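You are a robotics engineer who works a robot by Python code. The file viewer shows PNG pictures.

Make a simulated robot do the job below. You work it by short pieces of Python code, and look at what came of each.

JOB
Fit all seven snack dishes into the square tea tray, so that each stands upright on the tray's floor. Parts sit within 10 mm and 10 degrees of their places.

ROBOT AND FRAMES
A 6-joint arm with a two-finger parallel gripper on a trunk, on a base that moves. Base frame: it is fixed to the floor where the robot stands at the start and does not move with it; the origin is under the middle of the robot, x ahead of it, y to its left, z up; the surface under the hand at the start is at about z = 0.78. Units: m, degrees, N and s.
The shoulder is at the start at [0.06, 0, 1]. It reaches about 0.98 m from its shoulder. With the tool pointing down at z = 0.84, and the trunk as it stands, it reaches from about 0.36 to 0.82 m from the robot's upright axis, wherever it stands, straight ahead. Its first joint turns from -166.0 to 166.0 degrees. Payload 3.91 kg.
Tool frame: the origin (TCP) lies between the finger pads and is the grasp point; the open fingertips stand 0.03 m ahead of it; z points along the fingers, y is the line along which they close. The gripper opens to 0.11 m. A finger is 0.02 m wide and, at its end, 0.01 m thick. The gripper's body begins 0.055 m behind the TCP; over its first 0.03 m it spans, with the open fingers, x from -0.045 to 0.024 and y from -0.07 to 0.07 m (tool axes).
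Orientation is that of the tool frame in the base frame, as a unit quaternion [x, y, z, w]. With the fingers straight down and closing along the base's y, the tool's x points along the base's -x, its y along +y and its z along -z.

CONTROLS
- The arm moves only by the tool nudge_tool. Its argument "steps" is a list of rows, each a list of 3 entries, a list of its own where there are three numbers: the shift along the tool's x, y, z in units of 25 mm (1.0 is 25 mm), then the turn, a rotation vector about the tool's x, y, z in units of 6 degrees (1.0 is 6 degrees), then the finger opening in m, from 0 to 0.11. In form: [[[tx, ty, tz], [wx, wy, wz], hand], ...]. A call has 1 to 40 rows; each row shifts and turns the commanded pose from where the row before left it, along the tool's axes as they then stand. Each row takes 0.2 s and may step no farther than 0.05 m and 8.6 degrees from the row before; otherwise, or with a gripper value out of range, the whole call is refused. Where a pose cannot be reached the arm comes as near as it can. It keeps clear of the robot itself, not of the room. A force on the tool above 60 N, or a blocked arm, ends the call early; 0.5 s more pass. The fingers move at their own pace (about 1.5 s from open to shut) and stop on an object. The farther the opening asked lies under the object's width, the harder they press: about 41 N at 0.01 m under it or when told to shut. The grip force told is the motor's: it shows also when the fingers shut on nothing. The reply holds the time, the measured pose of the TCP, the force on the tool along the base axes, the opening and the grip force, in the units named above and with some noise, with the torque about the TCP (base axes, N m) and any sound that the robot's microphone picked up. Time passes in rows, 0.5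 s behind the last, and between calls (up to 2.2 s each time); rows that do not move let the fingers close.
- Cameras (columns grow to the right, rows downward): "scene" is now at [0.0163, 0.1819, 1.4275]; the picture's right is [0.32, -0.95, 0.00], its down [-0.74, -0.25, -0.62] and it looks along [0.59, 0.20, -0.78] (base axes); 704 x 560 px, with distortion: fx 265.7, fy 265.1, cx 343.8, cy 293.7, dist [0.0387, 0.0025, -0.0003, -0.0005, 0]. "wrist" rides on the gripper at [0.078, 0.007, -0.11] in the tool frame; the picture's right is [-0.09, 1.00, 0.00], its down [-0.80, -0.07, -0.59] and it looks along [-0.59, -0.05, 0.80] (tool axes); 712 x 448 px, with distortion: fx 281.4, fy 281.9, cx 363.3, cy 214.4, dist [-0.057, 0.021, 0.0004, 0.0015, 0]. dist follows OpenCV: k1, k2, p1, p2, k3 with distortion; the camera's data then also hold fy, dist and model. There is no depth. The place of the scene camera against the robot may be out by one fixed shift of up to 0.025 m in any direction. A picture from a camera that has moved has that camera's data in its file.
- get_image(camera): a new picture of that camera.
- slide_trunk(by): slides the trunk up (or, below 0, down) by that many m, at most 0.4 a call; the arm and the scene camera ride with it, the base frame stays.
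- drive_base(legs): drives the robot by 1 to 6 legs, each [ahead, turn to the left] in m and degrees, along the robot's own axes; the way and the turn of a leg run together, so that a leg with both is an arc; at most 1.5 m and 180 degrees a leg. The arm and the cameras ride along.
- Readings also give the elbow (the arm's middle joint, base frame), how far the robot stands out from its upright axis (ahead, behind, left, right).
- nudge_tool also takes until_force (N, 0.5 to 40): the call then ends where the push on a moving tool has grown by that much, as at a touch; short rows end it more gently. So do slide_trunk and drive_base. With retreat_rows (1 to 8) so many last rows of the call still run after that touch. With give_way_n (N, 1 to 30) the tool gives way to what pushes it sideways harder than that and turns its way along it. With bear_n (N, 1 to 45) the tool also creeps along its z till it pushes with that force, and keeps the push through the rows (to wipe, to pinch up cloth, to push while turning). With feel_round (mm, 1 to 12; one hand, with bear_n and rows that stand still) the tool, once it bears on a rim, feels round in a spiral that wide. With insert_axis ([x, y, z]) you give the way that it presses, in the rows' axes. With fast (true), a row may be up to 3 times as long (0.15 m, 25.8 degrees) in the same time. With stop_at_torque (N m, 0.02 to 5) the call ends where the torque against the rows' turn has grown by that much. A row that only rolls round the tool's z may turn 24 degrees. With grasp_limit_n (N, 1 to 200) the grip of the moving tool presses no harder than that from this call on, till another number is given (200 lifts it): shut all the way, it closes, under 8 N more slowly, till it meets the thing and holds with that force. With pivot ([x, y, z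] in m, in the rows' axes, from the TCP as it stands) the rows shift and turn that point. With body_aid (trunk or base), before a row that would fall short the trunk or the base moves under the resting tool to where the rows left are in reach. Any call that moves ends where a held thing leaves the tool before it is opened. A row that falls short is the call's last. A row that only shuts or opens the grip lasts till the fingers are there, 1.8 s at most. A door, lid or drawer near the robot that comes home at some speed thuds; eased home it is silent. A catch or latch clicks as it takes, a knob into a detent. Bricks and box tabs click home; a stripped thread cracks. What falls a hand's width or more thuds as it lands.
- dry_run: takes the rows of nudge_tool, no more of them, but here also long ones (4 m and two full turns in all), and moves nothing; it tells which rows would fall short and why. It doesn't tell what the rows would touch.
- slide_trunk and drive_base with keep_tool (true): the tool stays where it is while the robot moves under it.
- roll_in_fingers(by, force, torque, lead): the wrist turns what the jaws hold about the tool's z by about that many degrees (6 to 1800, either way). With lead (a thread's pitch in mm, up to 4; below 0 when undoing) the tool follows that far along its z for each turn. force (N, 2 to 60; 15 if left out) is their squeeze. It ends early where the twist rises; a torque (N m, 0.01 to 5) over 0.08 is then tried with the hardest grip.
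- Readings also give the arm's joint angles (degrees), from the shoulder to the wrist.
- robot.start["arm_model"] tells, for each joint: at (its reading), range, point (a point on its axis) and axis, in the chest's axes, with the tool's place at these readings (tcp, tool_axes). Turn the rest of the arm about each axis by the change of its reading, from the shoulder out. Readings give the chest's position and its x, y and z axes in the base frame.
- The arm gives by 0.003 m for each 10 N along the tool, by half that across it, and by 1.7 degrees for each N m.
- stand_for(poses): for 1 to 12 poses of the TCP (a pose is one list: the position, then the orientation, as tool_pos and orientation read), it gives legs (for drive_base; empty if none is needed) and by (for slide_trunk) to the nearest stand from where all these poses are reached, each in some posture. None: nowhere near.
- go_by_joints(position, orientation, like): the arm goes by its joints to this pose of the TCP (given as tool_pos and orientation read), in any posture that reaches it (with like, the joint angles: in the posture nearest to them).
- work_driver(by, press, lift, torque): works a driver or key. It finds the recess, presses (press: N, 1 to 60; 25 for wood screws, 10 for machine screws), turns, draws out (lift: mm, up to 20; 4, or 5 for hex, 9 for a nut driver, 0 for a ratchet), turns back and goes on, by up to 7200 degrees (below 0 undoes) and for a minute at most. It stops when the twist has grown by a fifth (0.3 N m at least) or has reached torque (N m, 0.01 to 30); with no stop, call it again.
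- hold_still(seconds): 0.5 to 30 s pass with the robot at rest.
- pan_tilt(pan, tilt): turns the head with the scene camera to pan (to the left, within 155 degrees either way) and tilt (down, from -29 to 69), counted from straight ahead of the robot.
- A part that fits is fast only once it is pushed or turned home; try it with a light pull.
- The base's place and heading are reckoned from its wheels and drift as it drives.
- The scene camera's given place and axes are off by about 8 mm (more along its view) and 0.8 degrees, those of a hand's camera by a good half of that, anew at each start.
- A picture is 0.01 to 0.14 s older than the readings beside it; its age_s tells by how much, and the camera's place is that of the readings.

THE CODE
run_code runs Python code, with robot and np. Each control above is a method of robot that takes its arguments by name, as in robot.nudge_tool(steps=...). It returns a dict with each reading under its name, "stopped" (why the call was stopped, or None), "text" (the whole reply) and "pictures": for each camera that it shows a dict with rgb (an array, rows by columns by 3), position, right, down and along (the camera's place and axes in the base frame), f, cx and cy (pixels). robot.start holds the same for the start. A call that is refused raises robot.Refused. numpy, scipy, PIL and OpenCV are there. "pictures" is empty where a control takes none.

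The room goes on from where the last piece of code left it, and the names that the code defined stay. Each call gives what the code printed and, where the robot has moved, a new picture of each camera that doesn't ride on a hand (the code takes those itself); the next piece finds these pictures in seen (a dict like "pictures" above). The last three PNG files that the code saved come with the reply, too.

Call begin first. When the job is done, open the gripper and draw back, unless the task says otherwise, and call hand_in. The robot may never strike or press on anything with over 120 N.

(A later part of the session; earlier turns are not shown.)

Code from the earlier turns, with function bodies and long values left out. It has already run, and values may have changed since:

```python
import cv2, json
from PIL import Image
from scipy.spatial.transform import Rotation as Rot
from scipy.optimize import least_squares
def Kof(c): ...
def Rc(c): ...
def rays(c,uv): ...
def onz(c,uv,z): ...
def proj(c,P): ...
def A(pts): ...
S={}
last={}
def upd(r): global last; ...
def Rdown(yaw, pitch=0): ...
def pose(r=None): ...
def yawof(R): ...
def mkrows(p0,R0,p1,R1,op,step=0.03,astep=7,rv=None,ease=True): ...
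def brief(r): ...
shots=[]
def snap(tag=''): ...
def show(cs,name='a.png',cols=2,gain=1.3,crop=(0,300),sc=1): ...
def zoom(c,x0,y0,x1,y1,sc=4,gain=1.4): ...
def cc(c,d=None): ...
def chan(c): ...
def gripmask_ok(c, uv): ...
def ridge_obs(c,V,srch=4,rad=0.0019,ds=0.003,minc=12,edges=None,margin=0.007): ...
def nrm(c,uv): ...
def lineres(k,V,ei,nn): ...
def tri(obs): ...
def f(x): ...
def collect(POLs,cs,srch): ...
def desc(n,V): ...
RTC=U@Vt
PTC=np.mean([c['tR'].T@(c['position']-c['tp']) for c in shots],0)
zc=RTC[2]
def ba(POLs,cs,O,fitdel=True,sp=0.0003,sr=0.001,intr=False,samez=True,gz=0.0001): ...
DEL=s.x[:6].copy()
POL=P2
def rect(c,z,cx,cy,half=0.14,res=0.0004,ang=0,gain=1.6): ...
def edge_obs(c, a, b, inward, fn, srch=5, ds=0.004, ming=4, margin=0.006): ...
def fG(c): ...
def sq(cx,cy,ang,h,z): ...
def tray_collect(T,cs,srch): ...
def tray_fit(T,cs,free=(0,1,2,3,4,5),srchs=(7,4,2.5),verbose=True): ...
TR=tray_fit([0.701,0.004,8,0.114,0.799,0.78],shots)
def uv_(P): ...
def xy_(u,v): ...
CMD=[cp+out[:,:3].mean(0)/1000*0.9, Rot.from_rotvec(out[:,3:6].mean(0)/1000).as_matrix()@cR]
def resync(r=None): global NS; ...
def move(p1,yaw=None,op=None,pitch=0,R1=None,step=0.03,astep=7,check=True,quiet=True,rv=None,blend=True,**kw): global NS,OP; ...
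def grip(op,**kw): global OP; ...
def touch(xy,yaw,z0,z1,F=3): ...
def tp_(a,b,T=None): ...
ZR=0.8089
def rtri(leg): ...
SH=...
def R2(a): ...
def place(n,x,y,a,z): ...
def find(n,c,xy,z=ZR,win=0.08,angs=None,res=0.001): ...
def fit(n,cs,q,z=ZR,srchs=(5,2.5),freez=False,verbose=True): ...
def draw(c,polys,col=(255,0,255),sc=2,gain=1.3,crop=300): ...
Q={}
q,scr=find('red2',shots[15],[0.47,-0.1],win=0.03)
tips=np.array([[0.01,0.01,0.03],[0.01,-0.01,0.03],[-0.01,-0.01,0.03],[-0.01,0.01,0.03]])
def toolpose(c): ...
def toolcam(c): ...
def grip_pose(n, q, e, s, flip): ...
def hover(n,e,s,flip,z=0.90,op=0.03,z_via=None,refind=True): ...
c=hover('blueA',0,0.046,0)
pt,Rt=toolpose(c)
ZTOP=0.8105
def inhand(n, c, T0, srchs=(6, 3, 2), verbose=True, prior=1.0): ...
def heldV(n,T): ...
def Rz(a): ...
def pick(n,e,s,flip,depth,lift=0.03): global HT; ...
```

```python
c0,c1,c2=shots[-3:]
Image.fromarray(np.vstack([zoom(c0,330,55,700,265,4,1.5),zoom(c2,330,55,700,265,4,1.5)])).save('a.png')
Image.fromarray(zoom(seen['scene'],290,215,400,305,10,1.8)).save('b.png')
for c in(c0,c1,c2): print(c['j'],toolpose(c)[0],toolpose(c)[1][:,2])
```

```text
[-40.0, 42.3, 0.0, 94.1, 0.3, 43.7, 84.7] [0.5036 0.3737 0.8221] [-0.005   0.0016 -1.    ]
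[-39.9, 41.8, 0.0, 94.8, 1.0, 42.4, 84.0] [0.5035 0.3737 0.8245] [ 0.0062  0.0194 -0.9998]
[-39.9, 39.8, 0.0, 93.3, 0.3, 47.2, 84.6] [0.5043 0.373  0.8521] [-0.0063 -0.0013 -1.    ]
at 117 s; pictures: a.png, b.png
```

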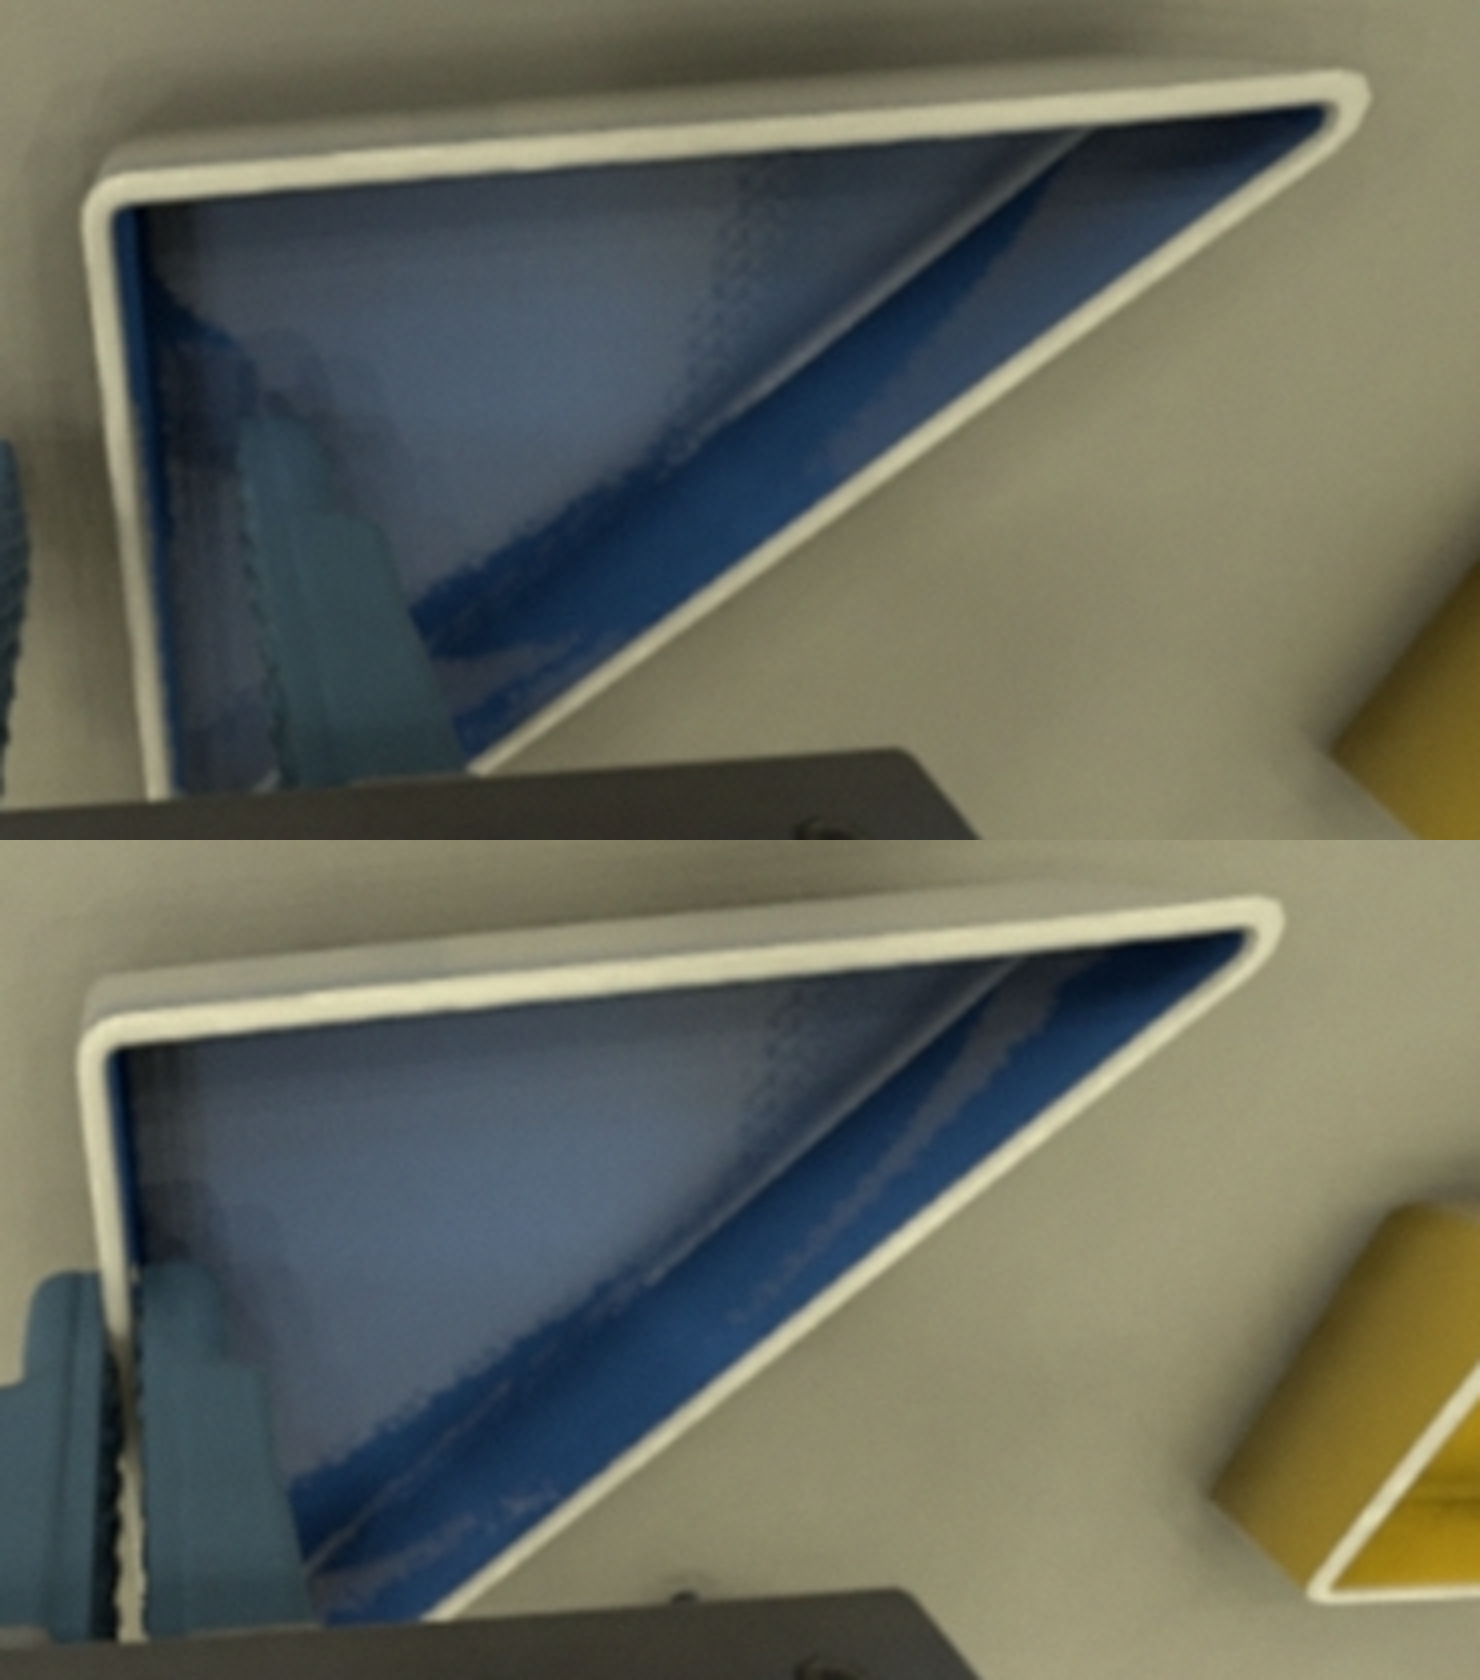

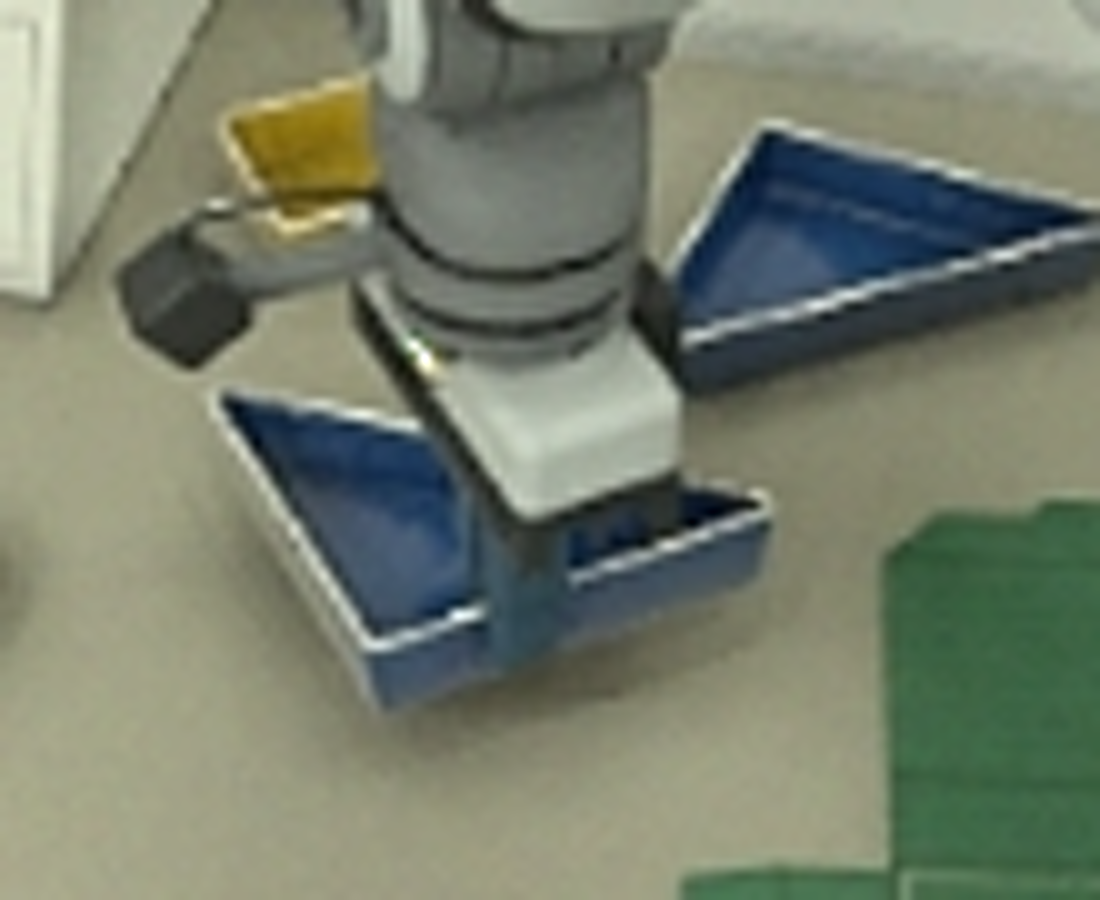

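```python
def inhand(n,c,T0,srchs=(6,3,2),verbose=True,sig=(0.001,0.001,0.001,5,1,0.5),piv=(0,0,0.021)):
    tc=toolcam(c); V0=np.c_[SH[n],np.zeros(len(SH[n]))]; R0,t0=T0; x=np.zeros(6); piv=np.array(piv)
    sg=np.r_[sig[:3],np.radians(sig[3:])]
    def Vof(x): return (V0@R0.T+t0-piv)@Rot.from_rotvec(x[3:]).as_matrix().T+piv+x[:3]
    k=cc(tc)
    for srch in srchs:
        o=ridge_obs(tc,Vof(x),srch=srch,ds=0.001,margin=0.008,minc=8); ei=o[:,0].astype(int); nn=nrm(c,o[:,1:3])
        cnt=np.bincount(ei,minlength=len(V0)); w=np.sqrt(3/np.maximum(cnt[ei],15))/0.3
        def f(y):
            r=lineres(k,Vof(y),ei,nn); r=np.sign(r)*np.sqrt(2*(np.sqrt(1+r*r)-1))
            return np.r_[r*w,y/sg]
        s=least_squares(f,x,x_scale=[.001]*3+[.02]*3); x=s.x
    r=lineres(k,Vof(x),ei,nn)
    Re=Rot.from_rotvec(x[3:]).as_matrix(); R=Re@R0; t=Re@(t0-piv)+piv+x[:3]
    if verbose: print('in hand: d(mm)',np.round(x[:3]*1000,2),'d(deg)',np.round(np.degrees(x[3:]),2),'pts',cnt,'res',[round(float(np.median(r[ei==e])),2) if cnt[e] else None for e in range(len(V0))],'med %.2f'%np.median(np.abs(r)),'t',t,'up',R[:,2],'yaw %.2f'%np.degrees(np.arctan2(R[1,0],R[0,0])))
    return R,t
def ontable(n,c,q):
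    q=fit(n,[c],q); pt,Rt=toolpose(c)
    return q,(Rt.T@Rz(q[2]),Rt.T@(np.r_[q[:2],q[3]]-pt))
q,T0=ontable('blueA',c0,Q['blueA']); print(T0[1],T0[0][:,2])
inhand('blueA',c0,T0)
Tg=(Rot.from_rotvec([np.radians(4),0,0]).as_matrix()@T0[0],Rot.from_rotvec([np.radians(4),0,0]).as_matrix()@(T0[1]-[0,0,0.021])+[0,0,0.021])
T1=inhand('blueA',c1,Tg); T2=inhand('blueA',c2,Tg)
print(heldV('blueA',T0),heldV('blueA',T2))
show([draw(toolcam(c0),[heldV('blueA',T0)]),draw(toolcam(c2),[heldV('blueA',T2)])],cols=1,gain=1)
```

```text
blueA [  0.5369   0.4064 315.0513   0.8089] pts [38 46 60] med|res| 0.45 edge res [-0.59, -0.58, -0.15]
[-0.0006  0.0468  0.013 ] [ 0.0047 -0.0024 -1.    ]
in hand: d(mm) [-0.15  0.24  0.66] d(deg) [ 0.03  0.25 -0.  ] pts [ 74 100 119] res [-0.11, -0.02, -0.04] med 0.08 t [-0.0008  0.047   0.0137] up [ 0.0003 -0.0019 -1.    ] yaw -179.91
in hand: d(mm) [ 0.53 -1.66 -1.19] d(deg) [-1.18  0.48  0.46] pts [ 47  97 122] res [-0.08, 0.02, -0.01] med 0.14 t [-0.0005  0.0455  0.0142] up [-0.0041  0.0468 -0.9989] yaw -179.46
in hand: d(mm) [ 0.54 -1.55 -1.24] d(deg) [0.96 0.6  0.43] pts [ 41 102 121] res [-0.19, 0.02, 0.04] med 0.14 t [-0.0005  0.0457  0.0159] up [-0.0063  0.0841 -0.9964] yaw -179.49
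[[ 0.0454  0.0009  0.0134]
 [-0.0925  0.0007  0.0127]
 [ 0.0452  0.1388  0.013 ]] [[ 0.0459  0.0003  0.0118]
 [-0.092  -0.0009  0.0125]
 [ 0.0447  0.1377  0.0234]]
at 117 s; pictures: a.png
```

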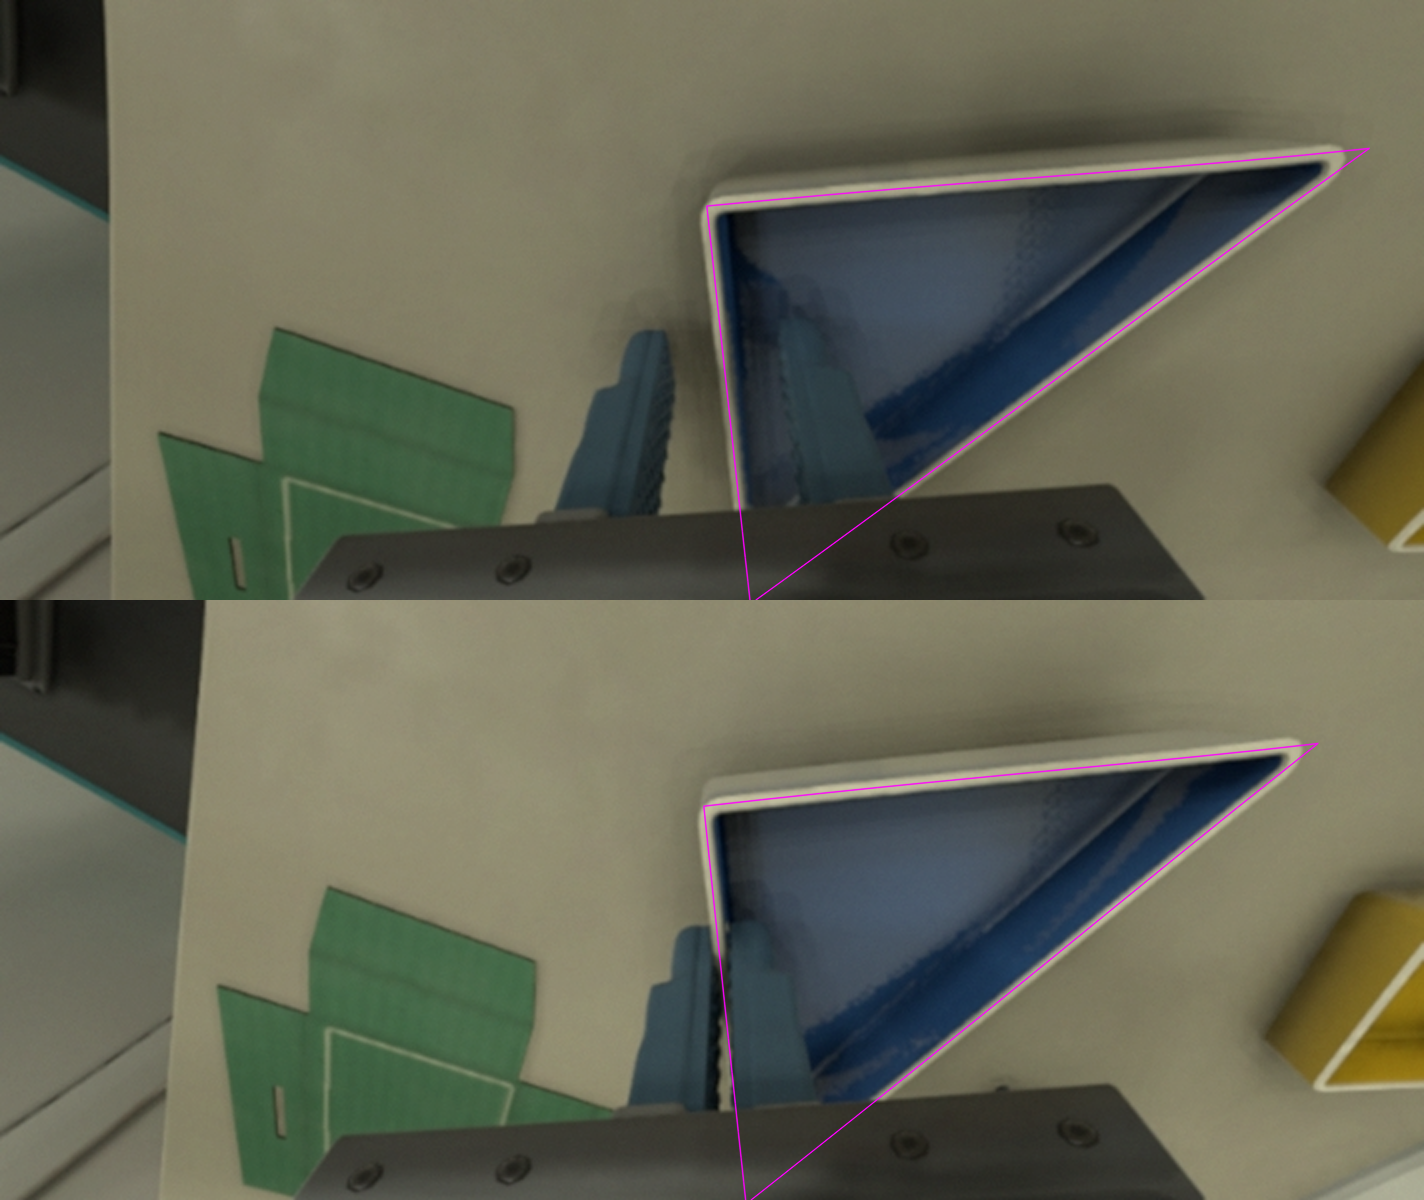

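```python
HT=T2; ZT=ZR+0.010; HW=0.00175
def tool_for(q,z,T):
    R=Rz(q[2])@T[0].T; return np.r_[q[:2],z]-R@T[1],R
def tray_q(a,b,th,T=None):
    T=TR if T is None else T
    return np.r_[tp_(a,b,T),th+T[2]]
def to_tray(q,T=None):
    T=TR if T is None else T
    return np.r_[R2(-T[2])@(np.array(q[:2])-T[:2]),(q[2]-T[2])%360]
hb=0.1379/np.sqrt(2)/3   # centroid to hypotenuse
GOAL={'blueA':np.array([0,-(0.105-0.0012-HW)+hb,225.])}
move(CMD[0]+[0,0,0.06],step=0.015)
p1,R1=tool_for(tray_q(*GOAL['blueA']),ZT+0.07,HT)
print(p1,yawof(R1))
move(p1,R1=R1,step=0.02,astep=5,quiet=False)
c=snap('over')
HT=inhand('blueA',c,HT,sig=(0.0005,0.0005,0.0005,1,0.5,0.3))
Tn=tray_fit(TR,[c],free=(0,1,2),srchs=(5,2.5))
pt,Rt=toolpose(c)
Image.fromarray(draw(c,[heldV('blueA',HT)@Rt.T+pt,sq(*TR[:5])])).save('a.png')
```

```text
[ 0.6721 -0.0388  0.9009] -127.020236304766
tcp [ 0.6722 -0.0386  0.8996] yaw -126.74 z-axis [ 0.0608 -0.0589 -0.9964] F [1.1, -0.9, -2.5] op 0.0036 ff 40.9 j [2.5, 38.3, 0.0, 87.5, -4.2, 50.6, 126.7] stopped: None
in hand: d(mm) [ 0.02  0.16 -0.  ] d(deg) [ 0.09  0.14 -0.07] pts [ 30 100 122] res [-0.1, 0.01, -0.04] med 0.08 t [-0.0004  0.0459  0.016 ] up [-0.0087  0.0856 -0.9963] yaw -179.56
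tray [0.7012 0.0004 6.7668 0.113  0.8051 0.7784]
[(0, 0, 1, 8, -0.0), (0, 1, 1, 13, 0.0), (0, 2, 1, 43, -0.1)]
at 125 s; pictures: scene, a.png
```

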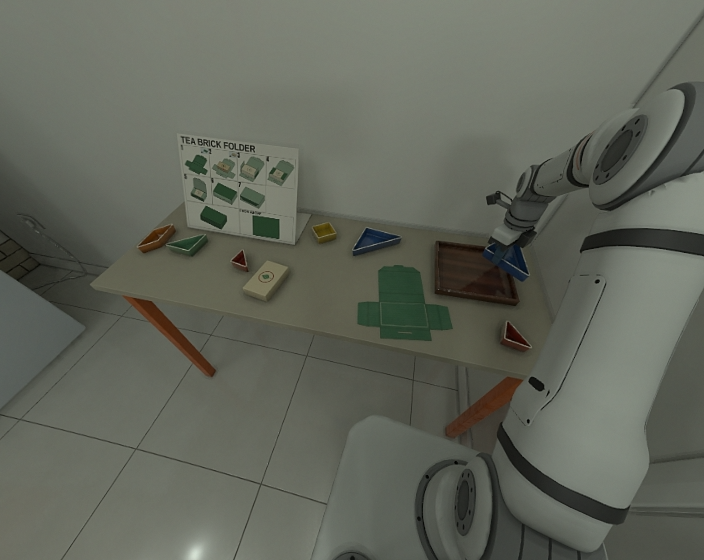

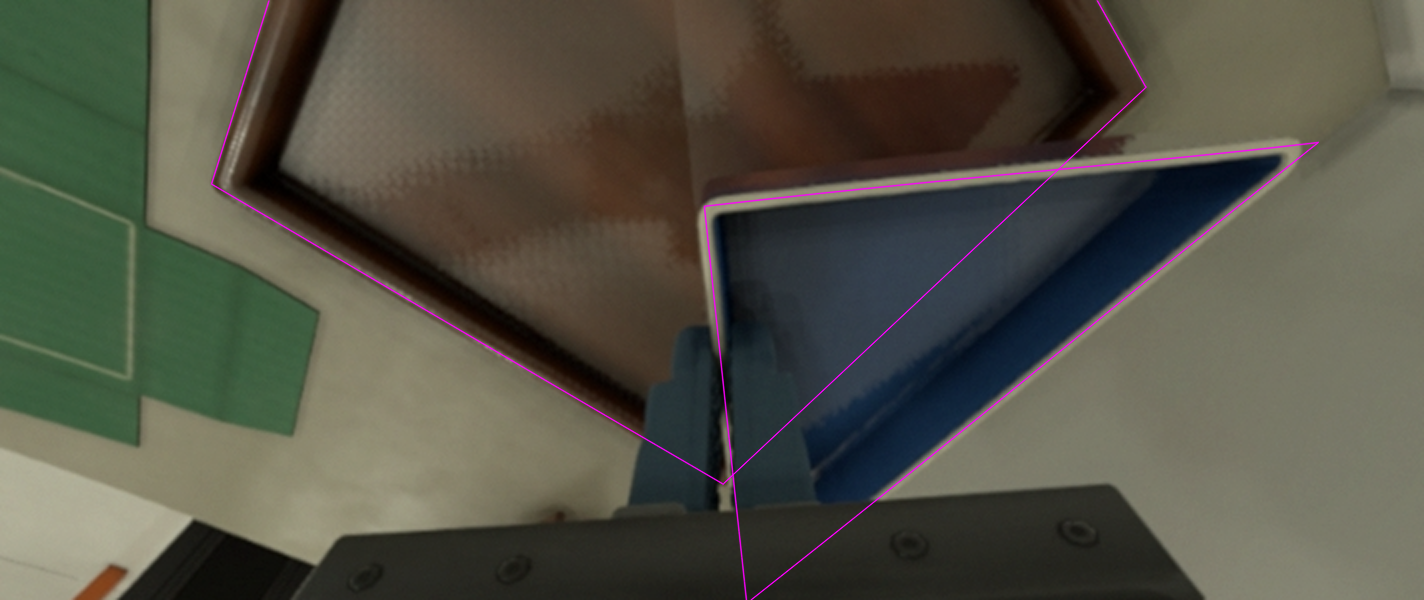

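```python
def held_now(n,c):
    pt,Rt=toolpose(c); R=Rt@HT[0]; t=Rt@HT[1]+pt
    return np.r_[t[:2],np.degrees(np.arctan2(R[1,0],R[0,0]))%360],t[2],R[:,2]
def goto_held(n,dz,corr=np.zeros(3),**kw):
    p1,R1=tool_for(tray_q(*(GOAL[n]+corr)),ZT+dz,HT); return move(p1,R1=R1,**kw)
goto_held('blueA',0.021,step=0.008,until_force=3)
c=snap('low'); HT=inhand('blueA',c,HT,sig=(0.0005,0.0005,0.0005,1,0.5,0.3))
Tn=tray_fit(TR,[c],free=(0,1,2),srchs=(5,2.5))
q,z,up=held_now('blueA',c); print('goal',GOAL['blueA'],'now',to_tray(q),to_tray(q,Tn),z-ZT,up)
pt,Rt=toolpose(c)
Image.fromarray(draw(c,[heldV('blueA',HT)@Rt.T+pt,sq(*TR[:5]),sq(*TR[:3],0.105,TR[4])],gain=1.8)).save('a.png')
```

```text
in hand: d(mm) [ 0.02 -0.   -0.07] d(deg) [ 0.    0.09 -0.04] pts [ 29 108 122] res [-0.07, 0.01, -0.01] med 0.05 t [-0.0004  0.0459  0.0159] up [-0.0101  0.0857 -0.9963] yaw -179.60
tray [ 0.702  -0.0008  6.2255  0.113   0.8051  0.7784]
[(0, 0, 1, 8, -0.2), (0, 1, 1, 13, -0.2), (0, 2, 1, 27, -0.2)]
goal [  0.      -0.0695 225.    ] now [  0.0007  -0.0684 225.5661] [  0.0006  -0.0659 226.8413] 0.020937843750933882 [ 0.0026 -0.001   1.    ]
at 128 s; pictures: scene, a.png
```

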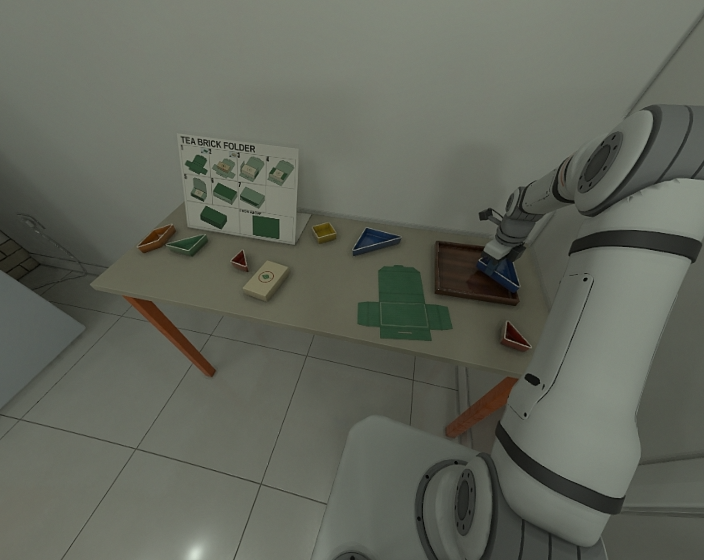

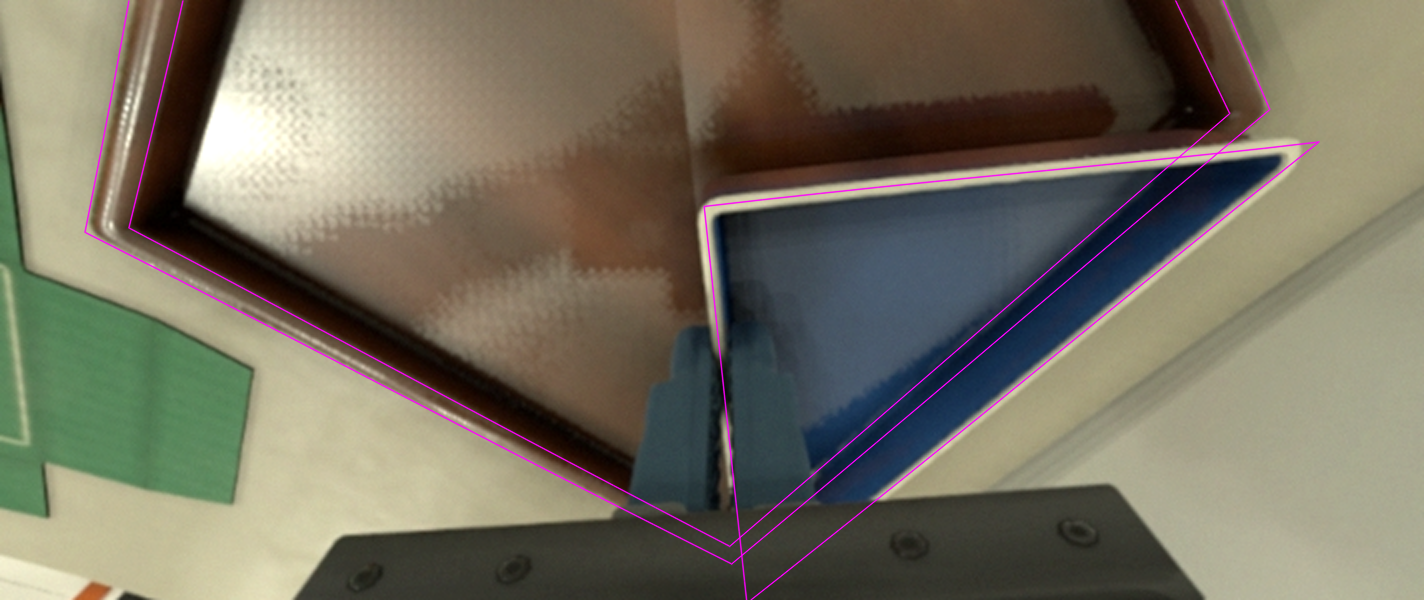

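```python
corr=np.array([0,-0.0003,-0.35])
goto_held('blueA',0.019,corr,blend=False)
r=goto_held('blueA',-0.004,corr,step=0.0012,until_force=3,blend=False)
c=snap('down'); print(last['mean force'],last['moment'])
T_=inhand('blueA',c,HT,sig=(0.0005,0.0005,0.0005,1,0.5,0.3))
q,z,up=held_now('blueA',c); print('now',to_tray(q),z-ZT,up)
pt,Rt=toolpose(c)
Image.fromarray(draw(c,[heldV('blueA',HT)@Rt.T+pt,sq(*TR[:5]),sq(*TR[:3],0.105,TR[4])],gain=1.8)).save('a.png')
```

```text
tcp [ 0.6716 -0.0385  0.8316] yaw -126.99 z-axis [ 0.0589 -0.0555 -0.9967] F [-0.6, -1.2, -0.5] op 0.0036 ff 41.0 j [2.6, 43.8, 0.0, 89.3, -4.6, 43.5, 127.8] stopped: stopped in row 19: the force on the tool changed by as much as was asked; the commanded pose now lies on the row's line, as far along as the tool got
[0.05, -0.32, -1.45] [0.06, 0.07, -0.07]
in hand: d(mm) [-0.02  0.05 -0.  ] d(deg) [ 0.    0.08 -0.04] pts [ 24 115 122] res [-0.06, 0.0, -0.01] med 0.04 t [-0.0004  0.046   0.0159] up [-0.0114  0.0857 -0.9962] yaw -179.64
now [  0.0001  -0.0687 225.1107] 0.001570607308943428 [0.0052 0.     1.    ]
at 133 s; pictures: scene, a.png
```

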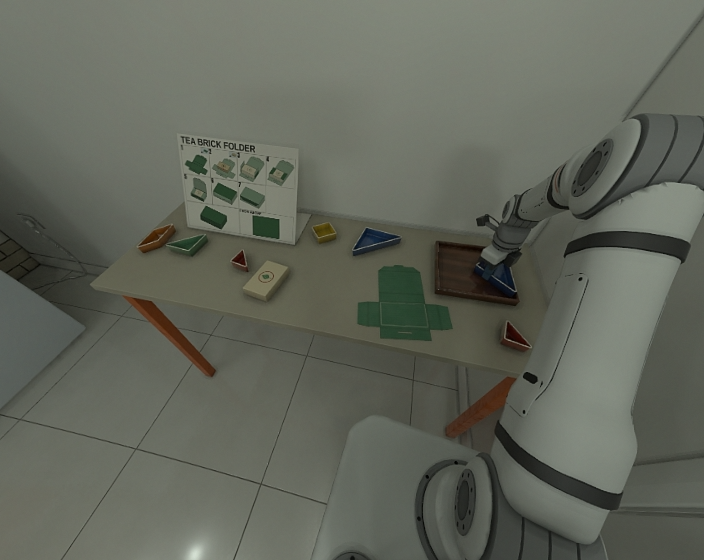

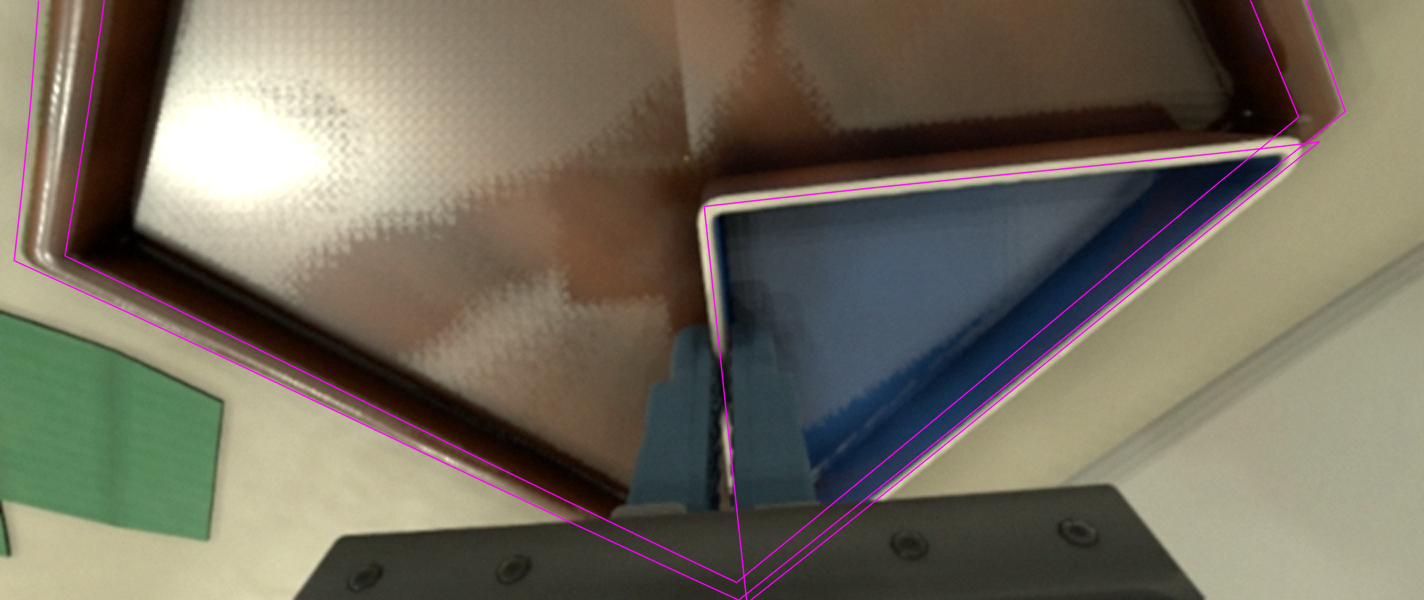

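```python
def release(op=0.016,up=0.03):
    grip(op); upd(robot.hold_still(seconds=0.5))
    r=move(CMD[0]-CMD[1][:,2]*up,step=0.005,blend=False); return r
r=move(CMD[0]-[0,0,0.001],blend=False); upd(robot.hold_still(seconds=0.5)); print(last['mean force'],last['moment'])
release()
n0=len(shots)
for P,y in [([0.70,-0.03,0.95],-120),([0.70,-0.02,0.95],-60),([0.68,-0.02,0.97],0),([0.68,0.01,0.96],45)]:
    move(P,y,op=0.11 if y!=-120 else 0.05); snap('tray1')
Q['blueA']=fit('blueA',shots[n0:],tray_q(*GOAL['blueA']),z=ZT,freez=True)
Tn=tray_fit(TR,shots[n0:],free=(0,1,2),srchs=(5,2.5))
print(to_tray(Q['blueA']),to_tray(Q['blueA'],Tn))
show([rect(c,0.8051,TR[0],TR[1],ang=TR[2],gain=1.8) for c in shots[n0:]],gain=1)
```

```text
[-0.82, -0.43, 0.44] [0.1, -0.03, 0.01]
blueA [  0.709   -0.0673 232.7426   0.8179] pts [229 324 248] med|res| 0.29 edge res [0.05, -0.04, 0.05]
tray [0.7002 0.0006 7.1365 0.113  0.8051 0.7784]
[(0, 1, 1, 18, -0.0), (0, 2, 1, 26, 0.5), (0, 3, 1, 33, -0.1), (1, 0, 1, 43, 0.3), (1, 2, 1, 35, -0.4), (2, 0, 1, 48, -1.4), (2, 1, 1, 36, 0.7), (2, 3, 1, 54, -0.7), (3, 0, 1, 45, -0.5), (3, 1, 1, 54, -0.4), (3, 2, 1, 15, -2.3), (3, 3, 1, 36, 1.0)]
[ -0.0002  -0.0693 225.2419] [  0.0003  -0.0684 225.6062]
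at 148 s; pictures: scene, a.png
```

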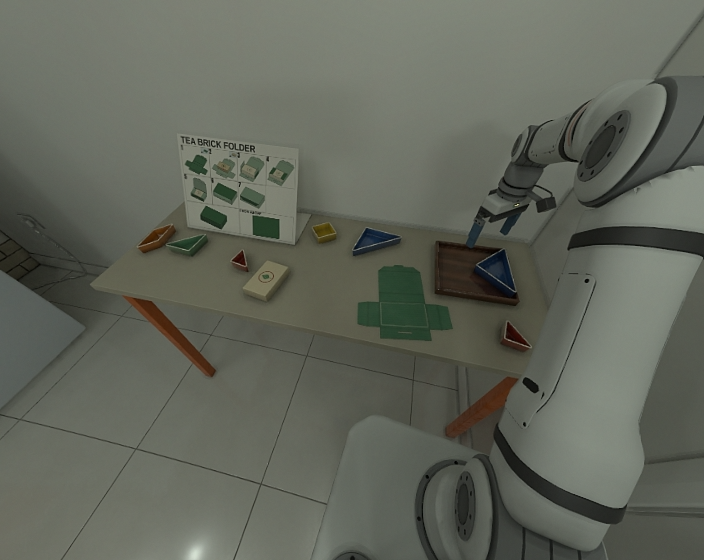

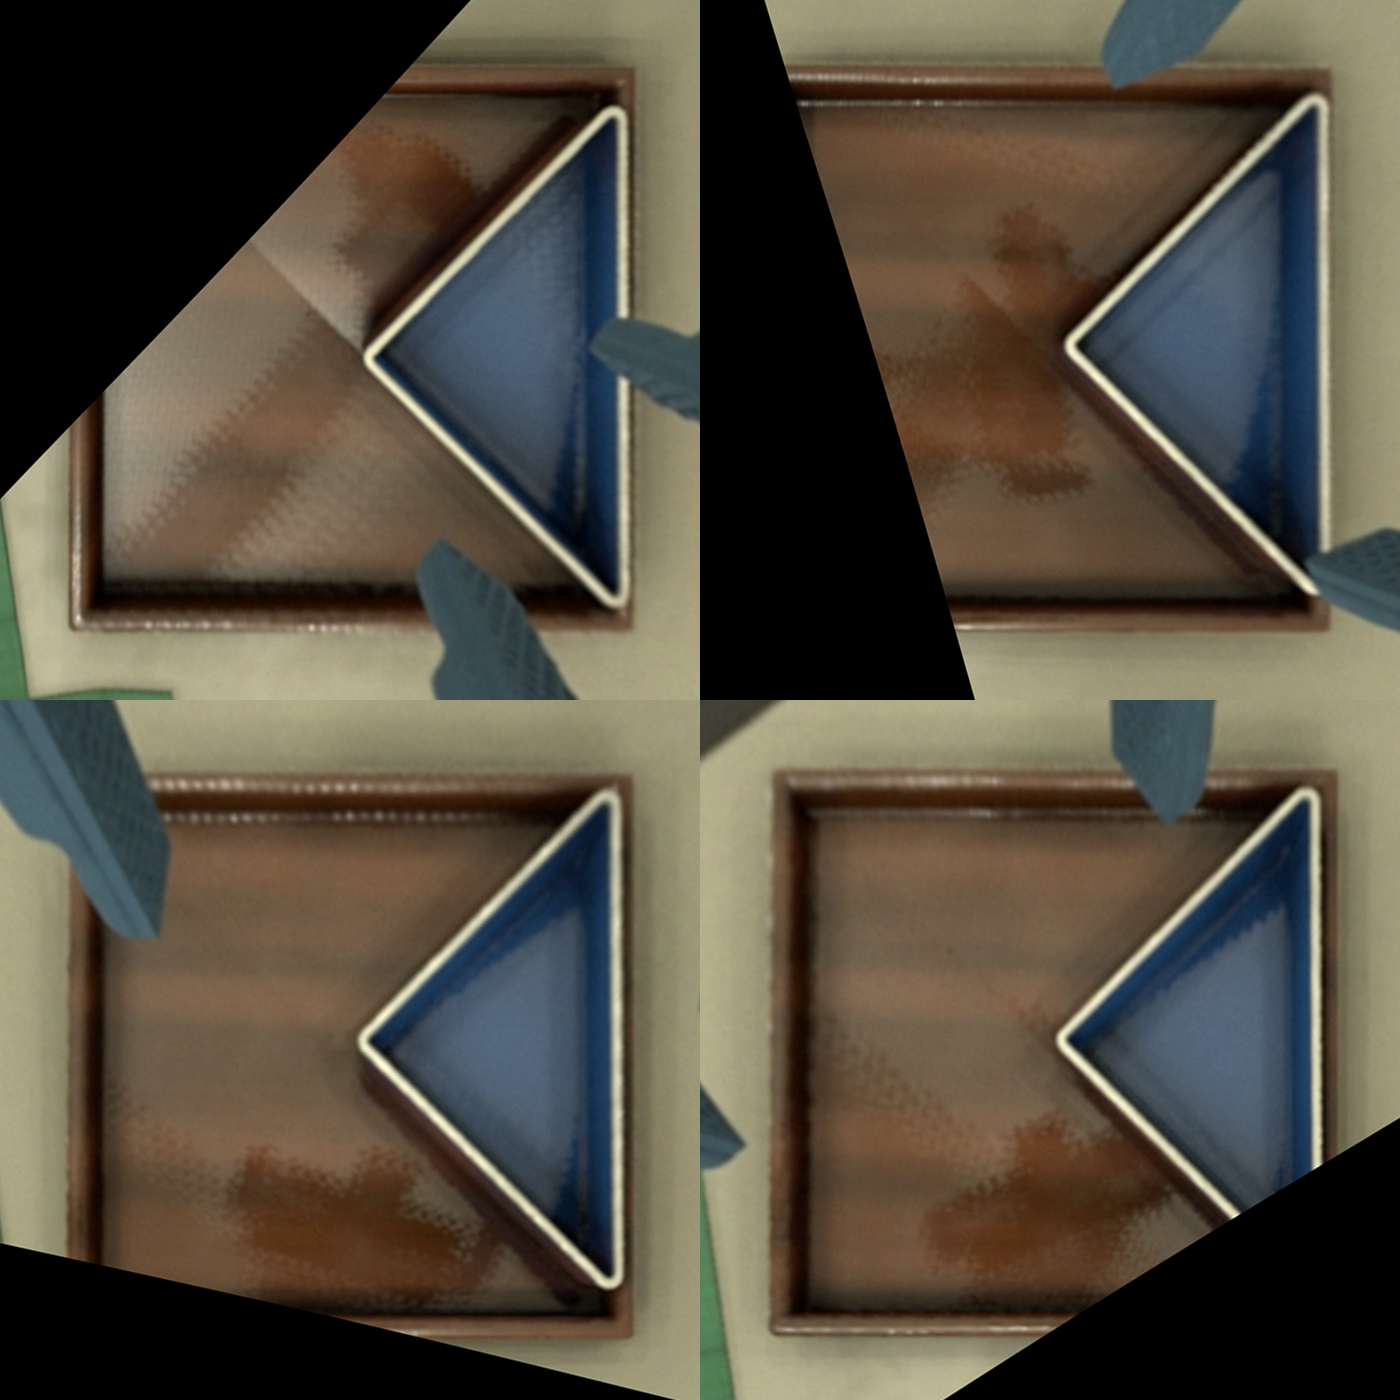

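```python
move([0.60,0.10,1.02],20,op=0.03)
move([0.38,0.22,1.05],20,quiet=False)
def drive(legs):
    r=upd(robot.drive_base(legs=legs)); print(r['stopped'],r['robot x, y, heading'],r['chest position'],r['stands out'],r['clock']); 
    if 'sound' in r['text'] or 'heard' in r['text']: print(r['text'])
    resync(r); return r
r=drive([[-0.25,0]])
r=robot.pan_tilt(pan=-120,tilt=65)
```

```text
tcp [0.3786 0.2216 1.0482] yaw 19.92 z-axis [ 0.0007 -0.0039 -1.    ] F [-0.3, 0.4, -0.2] op 0.0299 ff 0.1 j [-34.9, 1.2, 0.0, 117.6, -0.3, 61.4, 15.2] stopped: None
None [-0.2642, -0.0002, -0.3] [-0.259, 0.0005, 1.0] [0.435, 0.26, 0.283, 0.263] 155.1
at 158 s; pictures: scene
```

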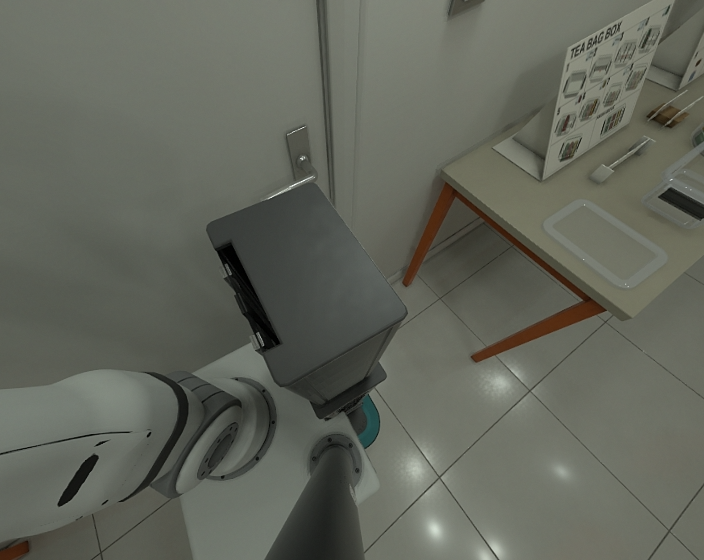

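```python
c=seen['scene']; ca=S[(-70,60)]
dA=rays(ca,[(642,293)])[0]
for z in(0.95,1.0,1.05,1.1): print(z,uv_(onz(ca,[(642,293),(700,303)],z)).ravel(),uv_(onz(c,[(262,200),(313,177),(302,160)],z)).ravel())
print('other table uv',uv_(onz(c,[(443,170),(633,318)],0.78)),uv_(onz(c,[(406,286),(475,359)],0.0)))
```

```text
0.95 [-0.5324 -0.3279 -0.6209 -0.328 ] [-0.475  -0.3459 -0.6069 -0.3389 -0.6163 -0.4018]
1.0 [-0.4793 -0.2845 -0.5583 -0.2845] [-0.4627 -0.2947 -0.5802 -0.2885 -0.5885 -0.3445]
1.05 [-0.4263 -0.241  -0.4957 -0.2411] [-0.4504 -0.2435 -0.5534 -0.2381 -0.5607 -0.2872]
1.1 [-0.3732 -0.1976 -0.4331 -0.1976] [-0.438  -0.1923 -0.5266 -0.1876 -0.5329 -0.2298]
other table uv [[-1.0577 -0.2851]
 [-1.056   0.3445]] [[-1.0734 -0.2326]
 [-1.0776  0.2951]]
at 158 s; pictures: none, as the robot has not moved
```

```python
r=drive([[-0.24,-20]])
if not r['stopped']:
    h=r['robot x, y, heading'][2]
    r=drive([[0,5.8-h]])
if not r['stopped']:
    r=drive([[0.314,60]])
print(uv_(np.array(r['chest position'])))
r=robot.pan_tilt(pan=-15,tilt=45)
```

```text
None [-0.4942, 0.0345, -21.5] [-0.4976, 0.0351, 1.0009] [0.436, 0.26, 0.282, 0.263] 160.1
None [-0.4955, 0.0367, 6.0] [-0.4956, 0.0341, 0.9996] [0.436, 0.26, 0.283, 0.263] 162.4
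None [-0.2307, 0.2062, 66.1] [-0.2337, 0.2051, 0.9999] [0.436, 0.26, 0.283, 0.263] 165.8
[[-0.2118  0.2277]]
at 168 s; pictures: scene
```

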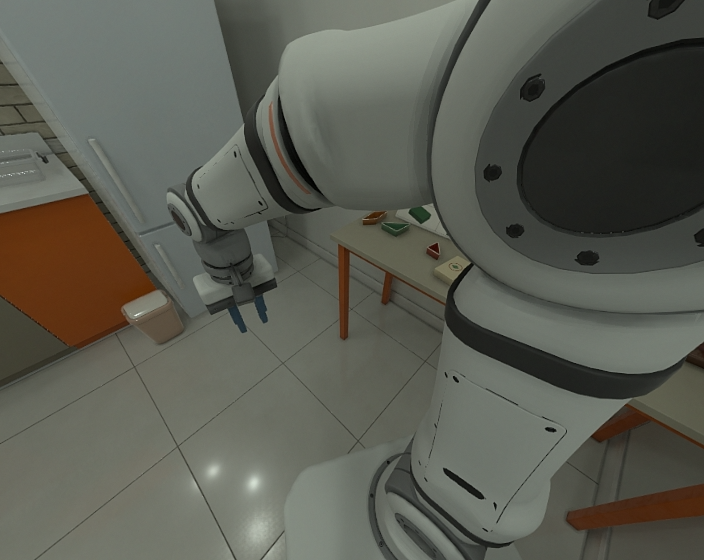

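```python
r=drive([[0.47,0]]); print(uv_(np.array(r['chest position'])))
r=robot.pan_tilt(pan=-25,tilt=50)
upd(robot.hold_still(seconds=0.5)); resync(); print(CMD[0],yawof(CMD[1]))
nL=len(shots)
move([*xy_(0.47,0.95),1.02],20,op=0.11,quiet=False); snap('L')
move([*xy_(0.57,0.93),0.96],10,quiet=False); snap('L')
show(shots[nL:],cols=1,sc=2)
```

```text
None [-0.0374, 0.6627, 66.8] [-0.0362, 0.6618, 0.9997] [0.437, 0.26, 0.283, 0.263] 171.4
[[0.0309 0.6621]]
[-0.0918  1.0972  1.0499] 86.75900731674226
tcp [0.3743 0.9929 1.0183] yaw 20.04 z-axis [ 0.002   0.0003 -1.    ] F [-0.6, 0.0, 0.5] op 0.1099 ff 0.1 j [31.3, 14.3, 0.0, 106.2, -0.1, 59.5, 15.7] stopped: None
tcp [0.4725 0.9814 0.96  ] yaw 9.98 z-axis [ 0.0023 -0.0038 -1.    ] F [-0.6, 0.3, 1.2] op 0.1099 ff 0.1 j [38.2, 28.1, 0.0, 94.9, -0.2, 56.9, 18.8] stopped: None
at 180 s; pictures: scene, a.png
```

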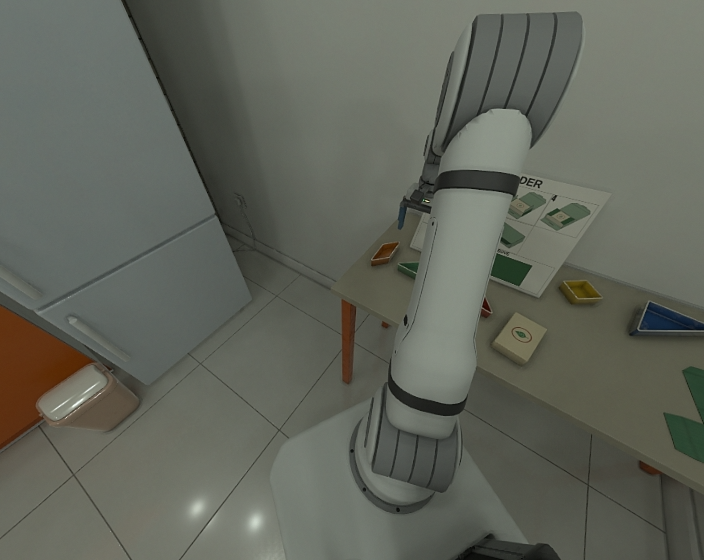

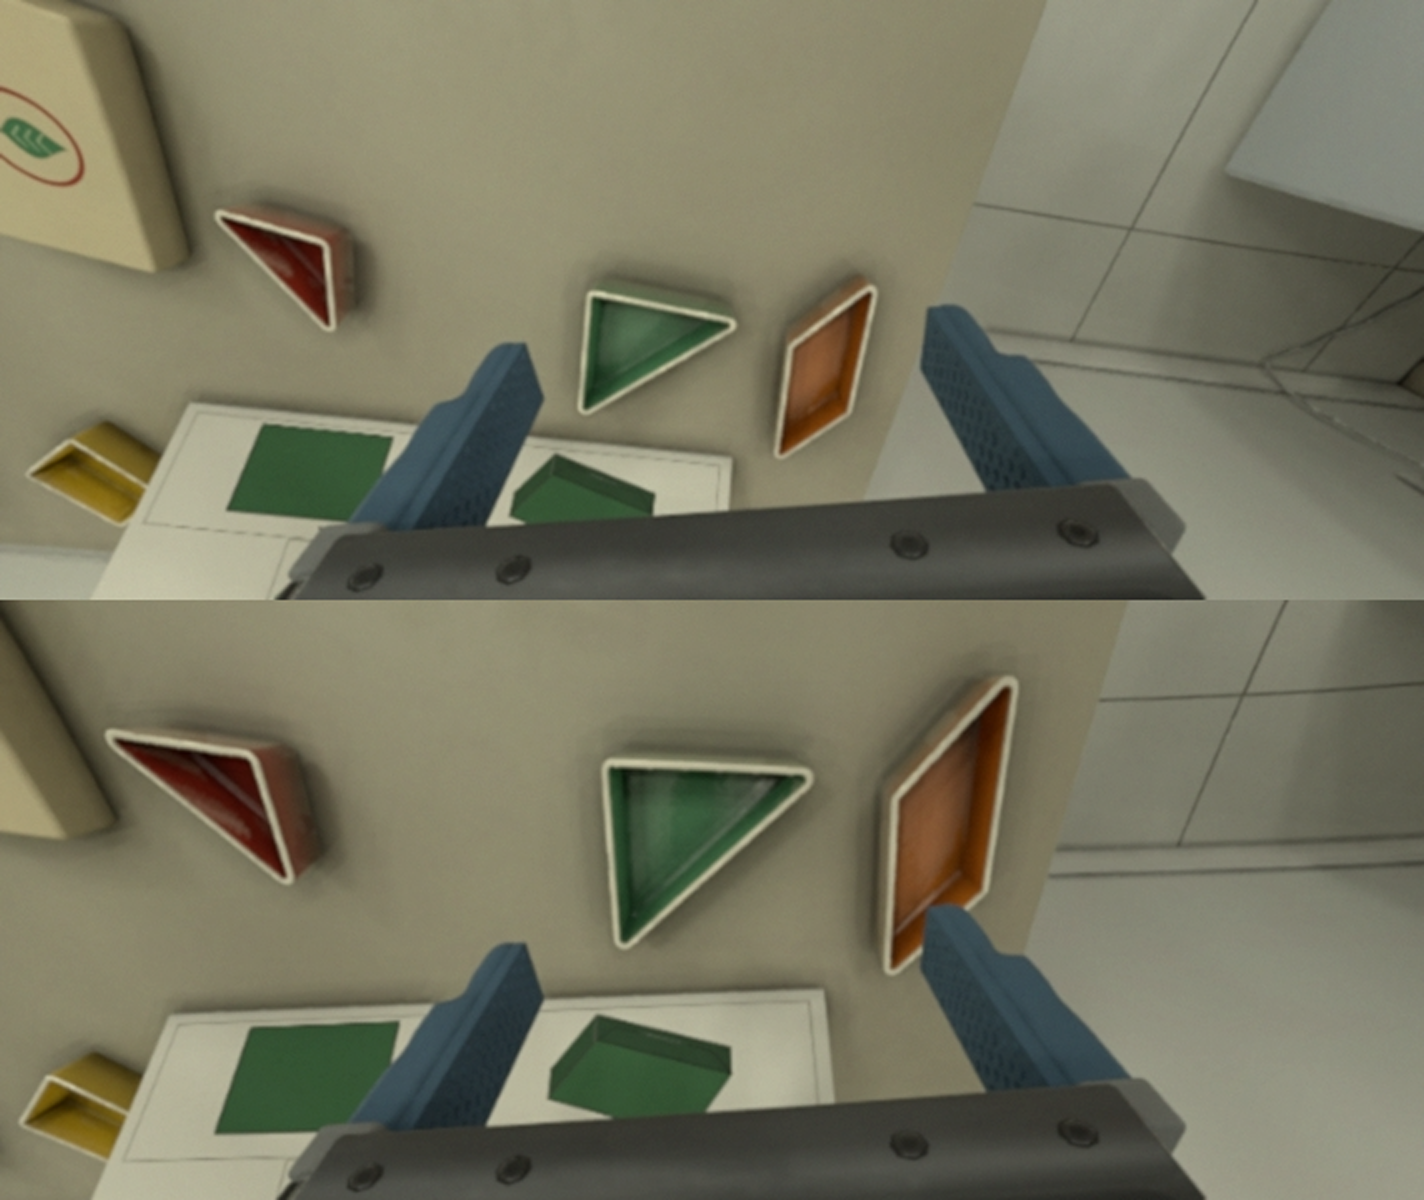

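```python
move([*xy_(0.59,0.98),0.92],-15,op=0.11); snap('L')
move([*xy_(0.59,0.91),0.92],45); snap('L')
k=cc(shots[nL])
PL={'green':onz(k,np.array([(591,293),(736,324),(583,412)])/2,ZR),'orange':onz(k,np.array([(874,287),(849,412),(779,456),(790,348)])/2,ZR),'red1':onz(k,np.array([(327,243),(331,328),(217,214)])/2,ZR)}
for n,V in PL.items():
    e1,e2=V[1]-V[0],V[2]-V[1]
    if np.cross(e1,e2)[2]<0: PL[n]=V[[0]+list(range(len(V)-1,0,-1))]
for srch in(6,3):
    O=collect(PL,shots[nL:],srch); s,PL,i0=ba(PL,shots[nL:],O,fitdel=False)
for n,V in PL.items(): desc(n,V); print(uv_(V).ravel())
print('card foot',uv_(onz(cc(shots[nL+1]),[(86,207),(411,195)],0.779)))
show([draw(c,PL.values(),sc=1) for c in shots[nL:]],gain=1)
```

```text
green z 0.8095 verts [0.4486 0.9273 0.5435 0.9309 0.445  1.0223] len [0.095  0.1343 0.0951] dir [  2.18 137.12 -87.86]
[0.54   0.8772 0.6347 0.8712 0.546  0.9721]
orange z 0.8096 verts [0.3979 1.0935 0.453  1.0568 0.5476 1.0763 0.4926 1.1127] len [0.0662 0.0965 0.066  0.0966] dir [ -33.63   11.62  146.52 -168.55]
[0.5064 1.0477 0.5575 1.0056 0.6535 1.0154 0.6025 1.0572]
red1 z 0.8096 verts [0.4556 0.772  0.4511 0.7075 0.5199 0.7676] len [0.0647 0.0913 0.0645] dir [-93.96  41.15 176.07]
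[0.5312 0.7221 0.5203 0.6583 0.5948 0.7112]
card foot [[0.6893 0.5595]
 [0.6793 0.9862]]
at 185 s; pictures: scene, a.png
```

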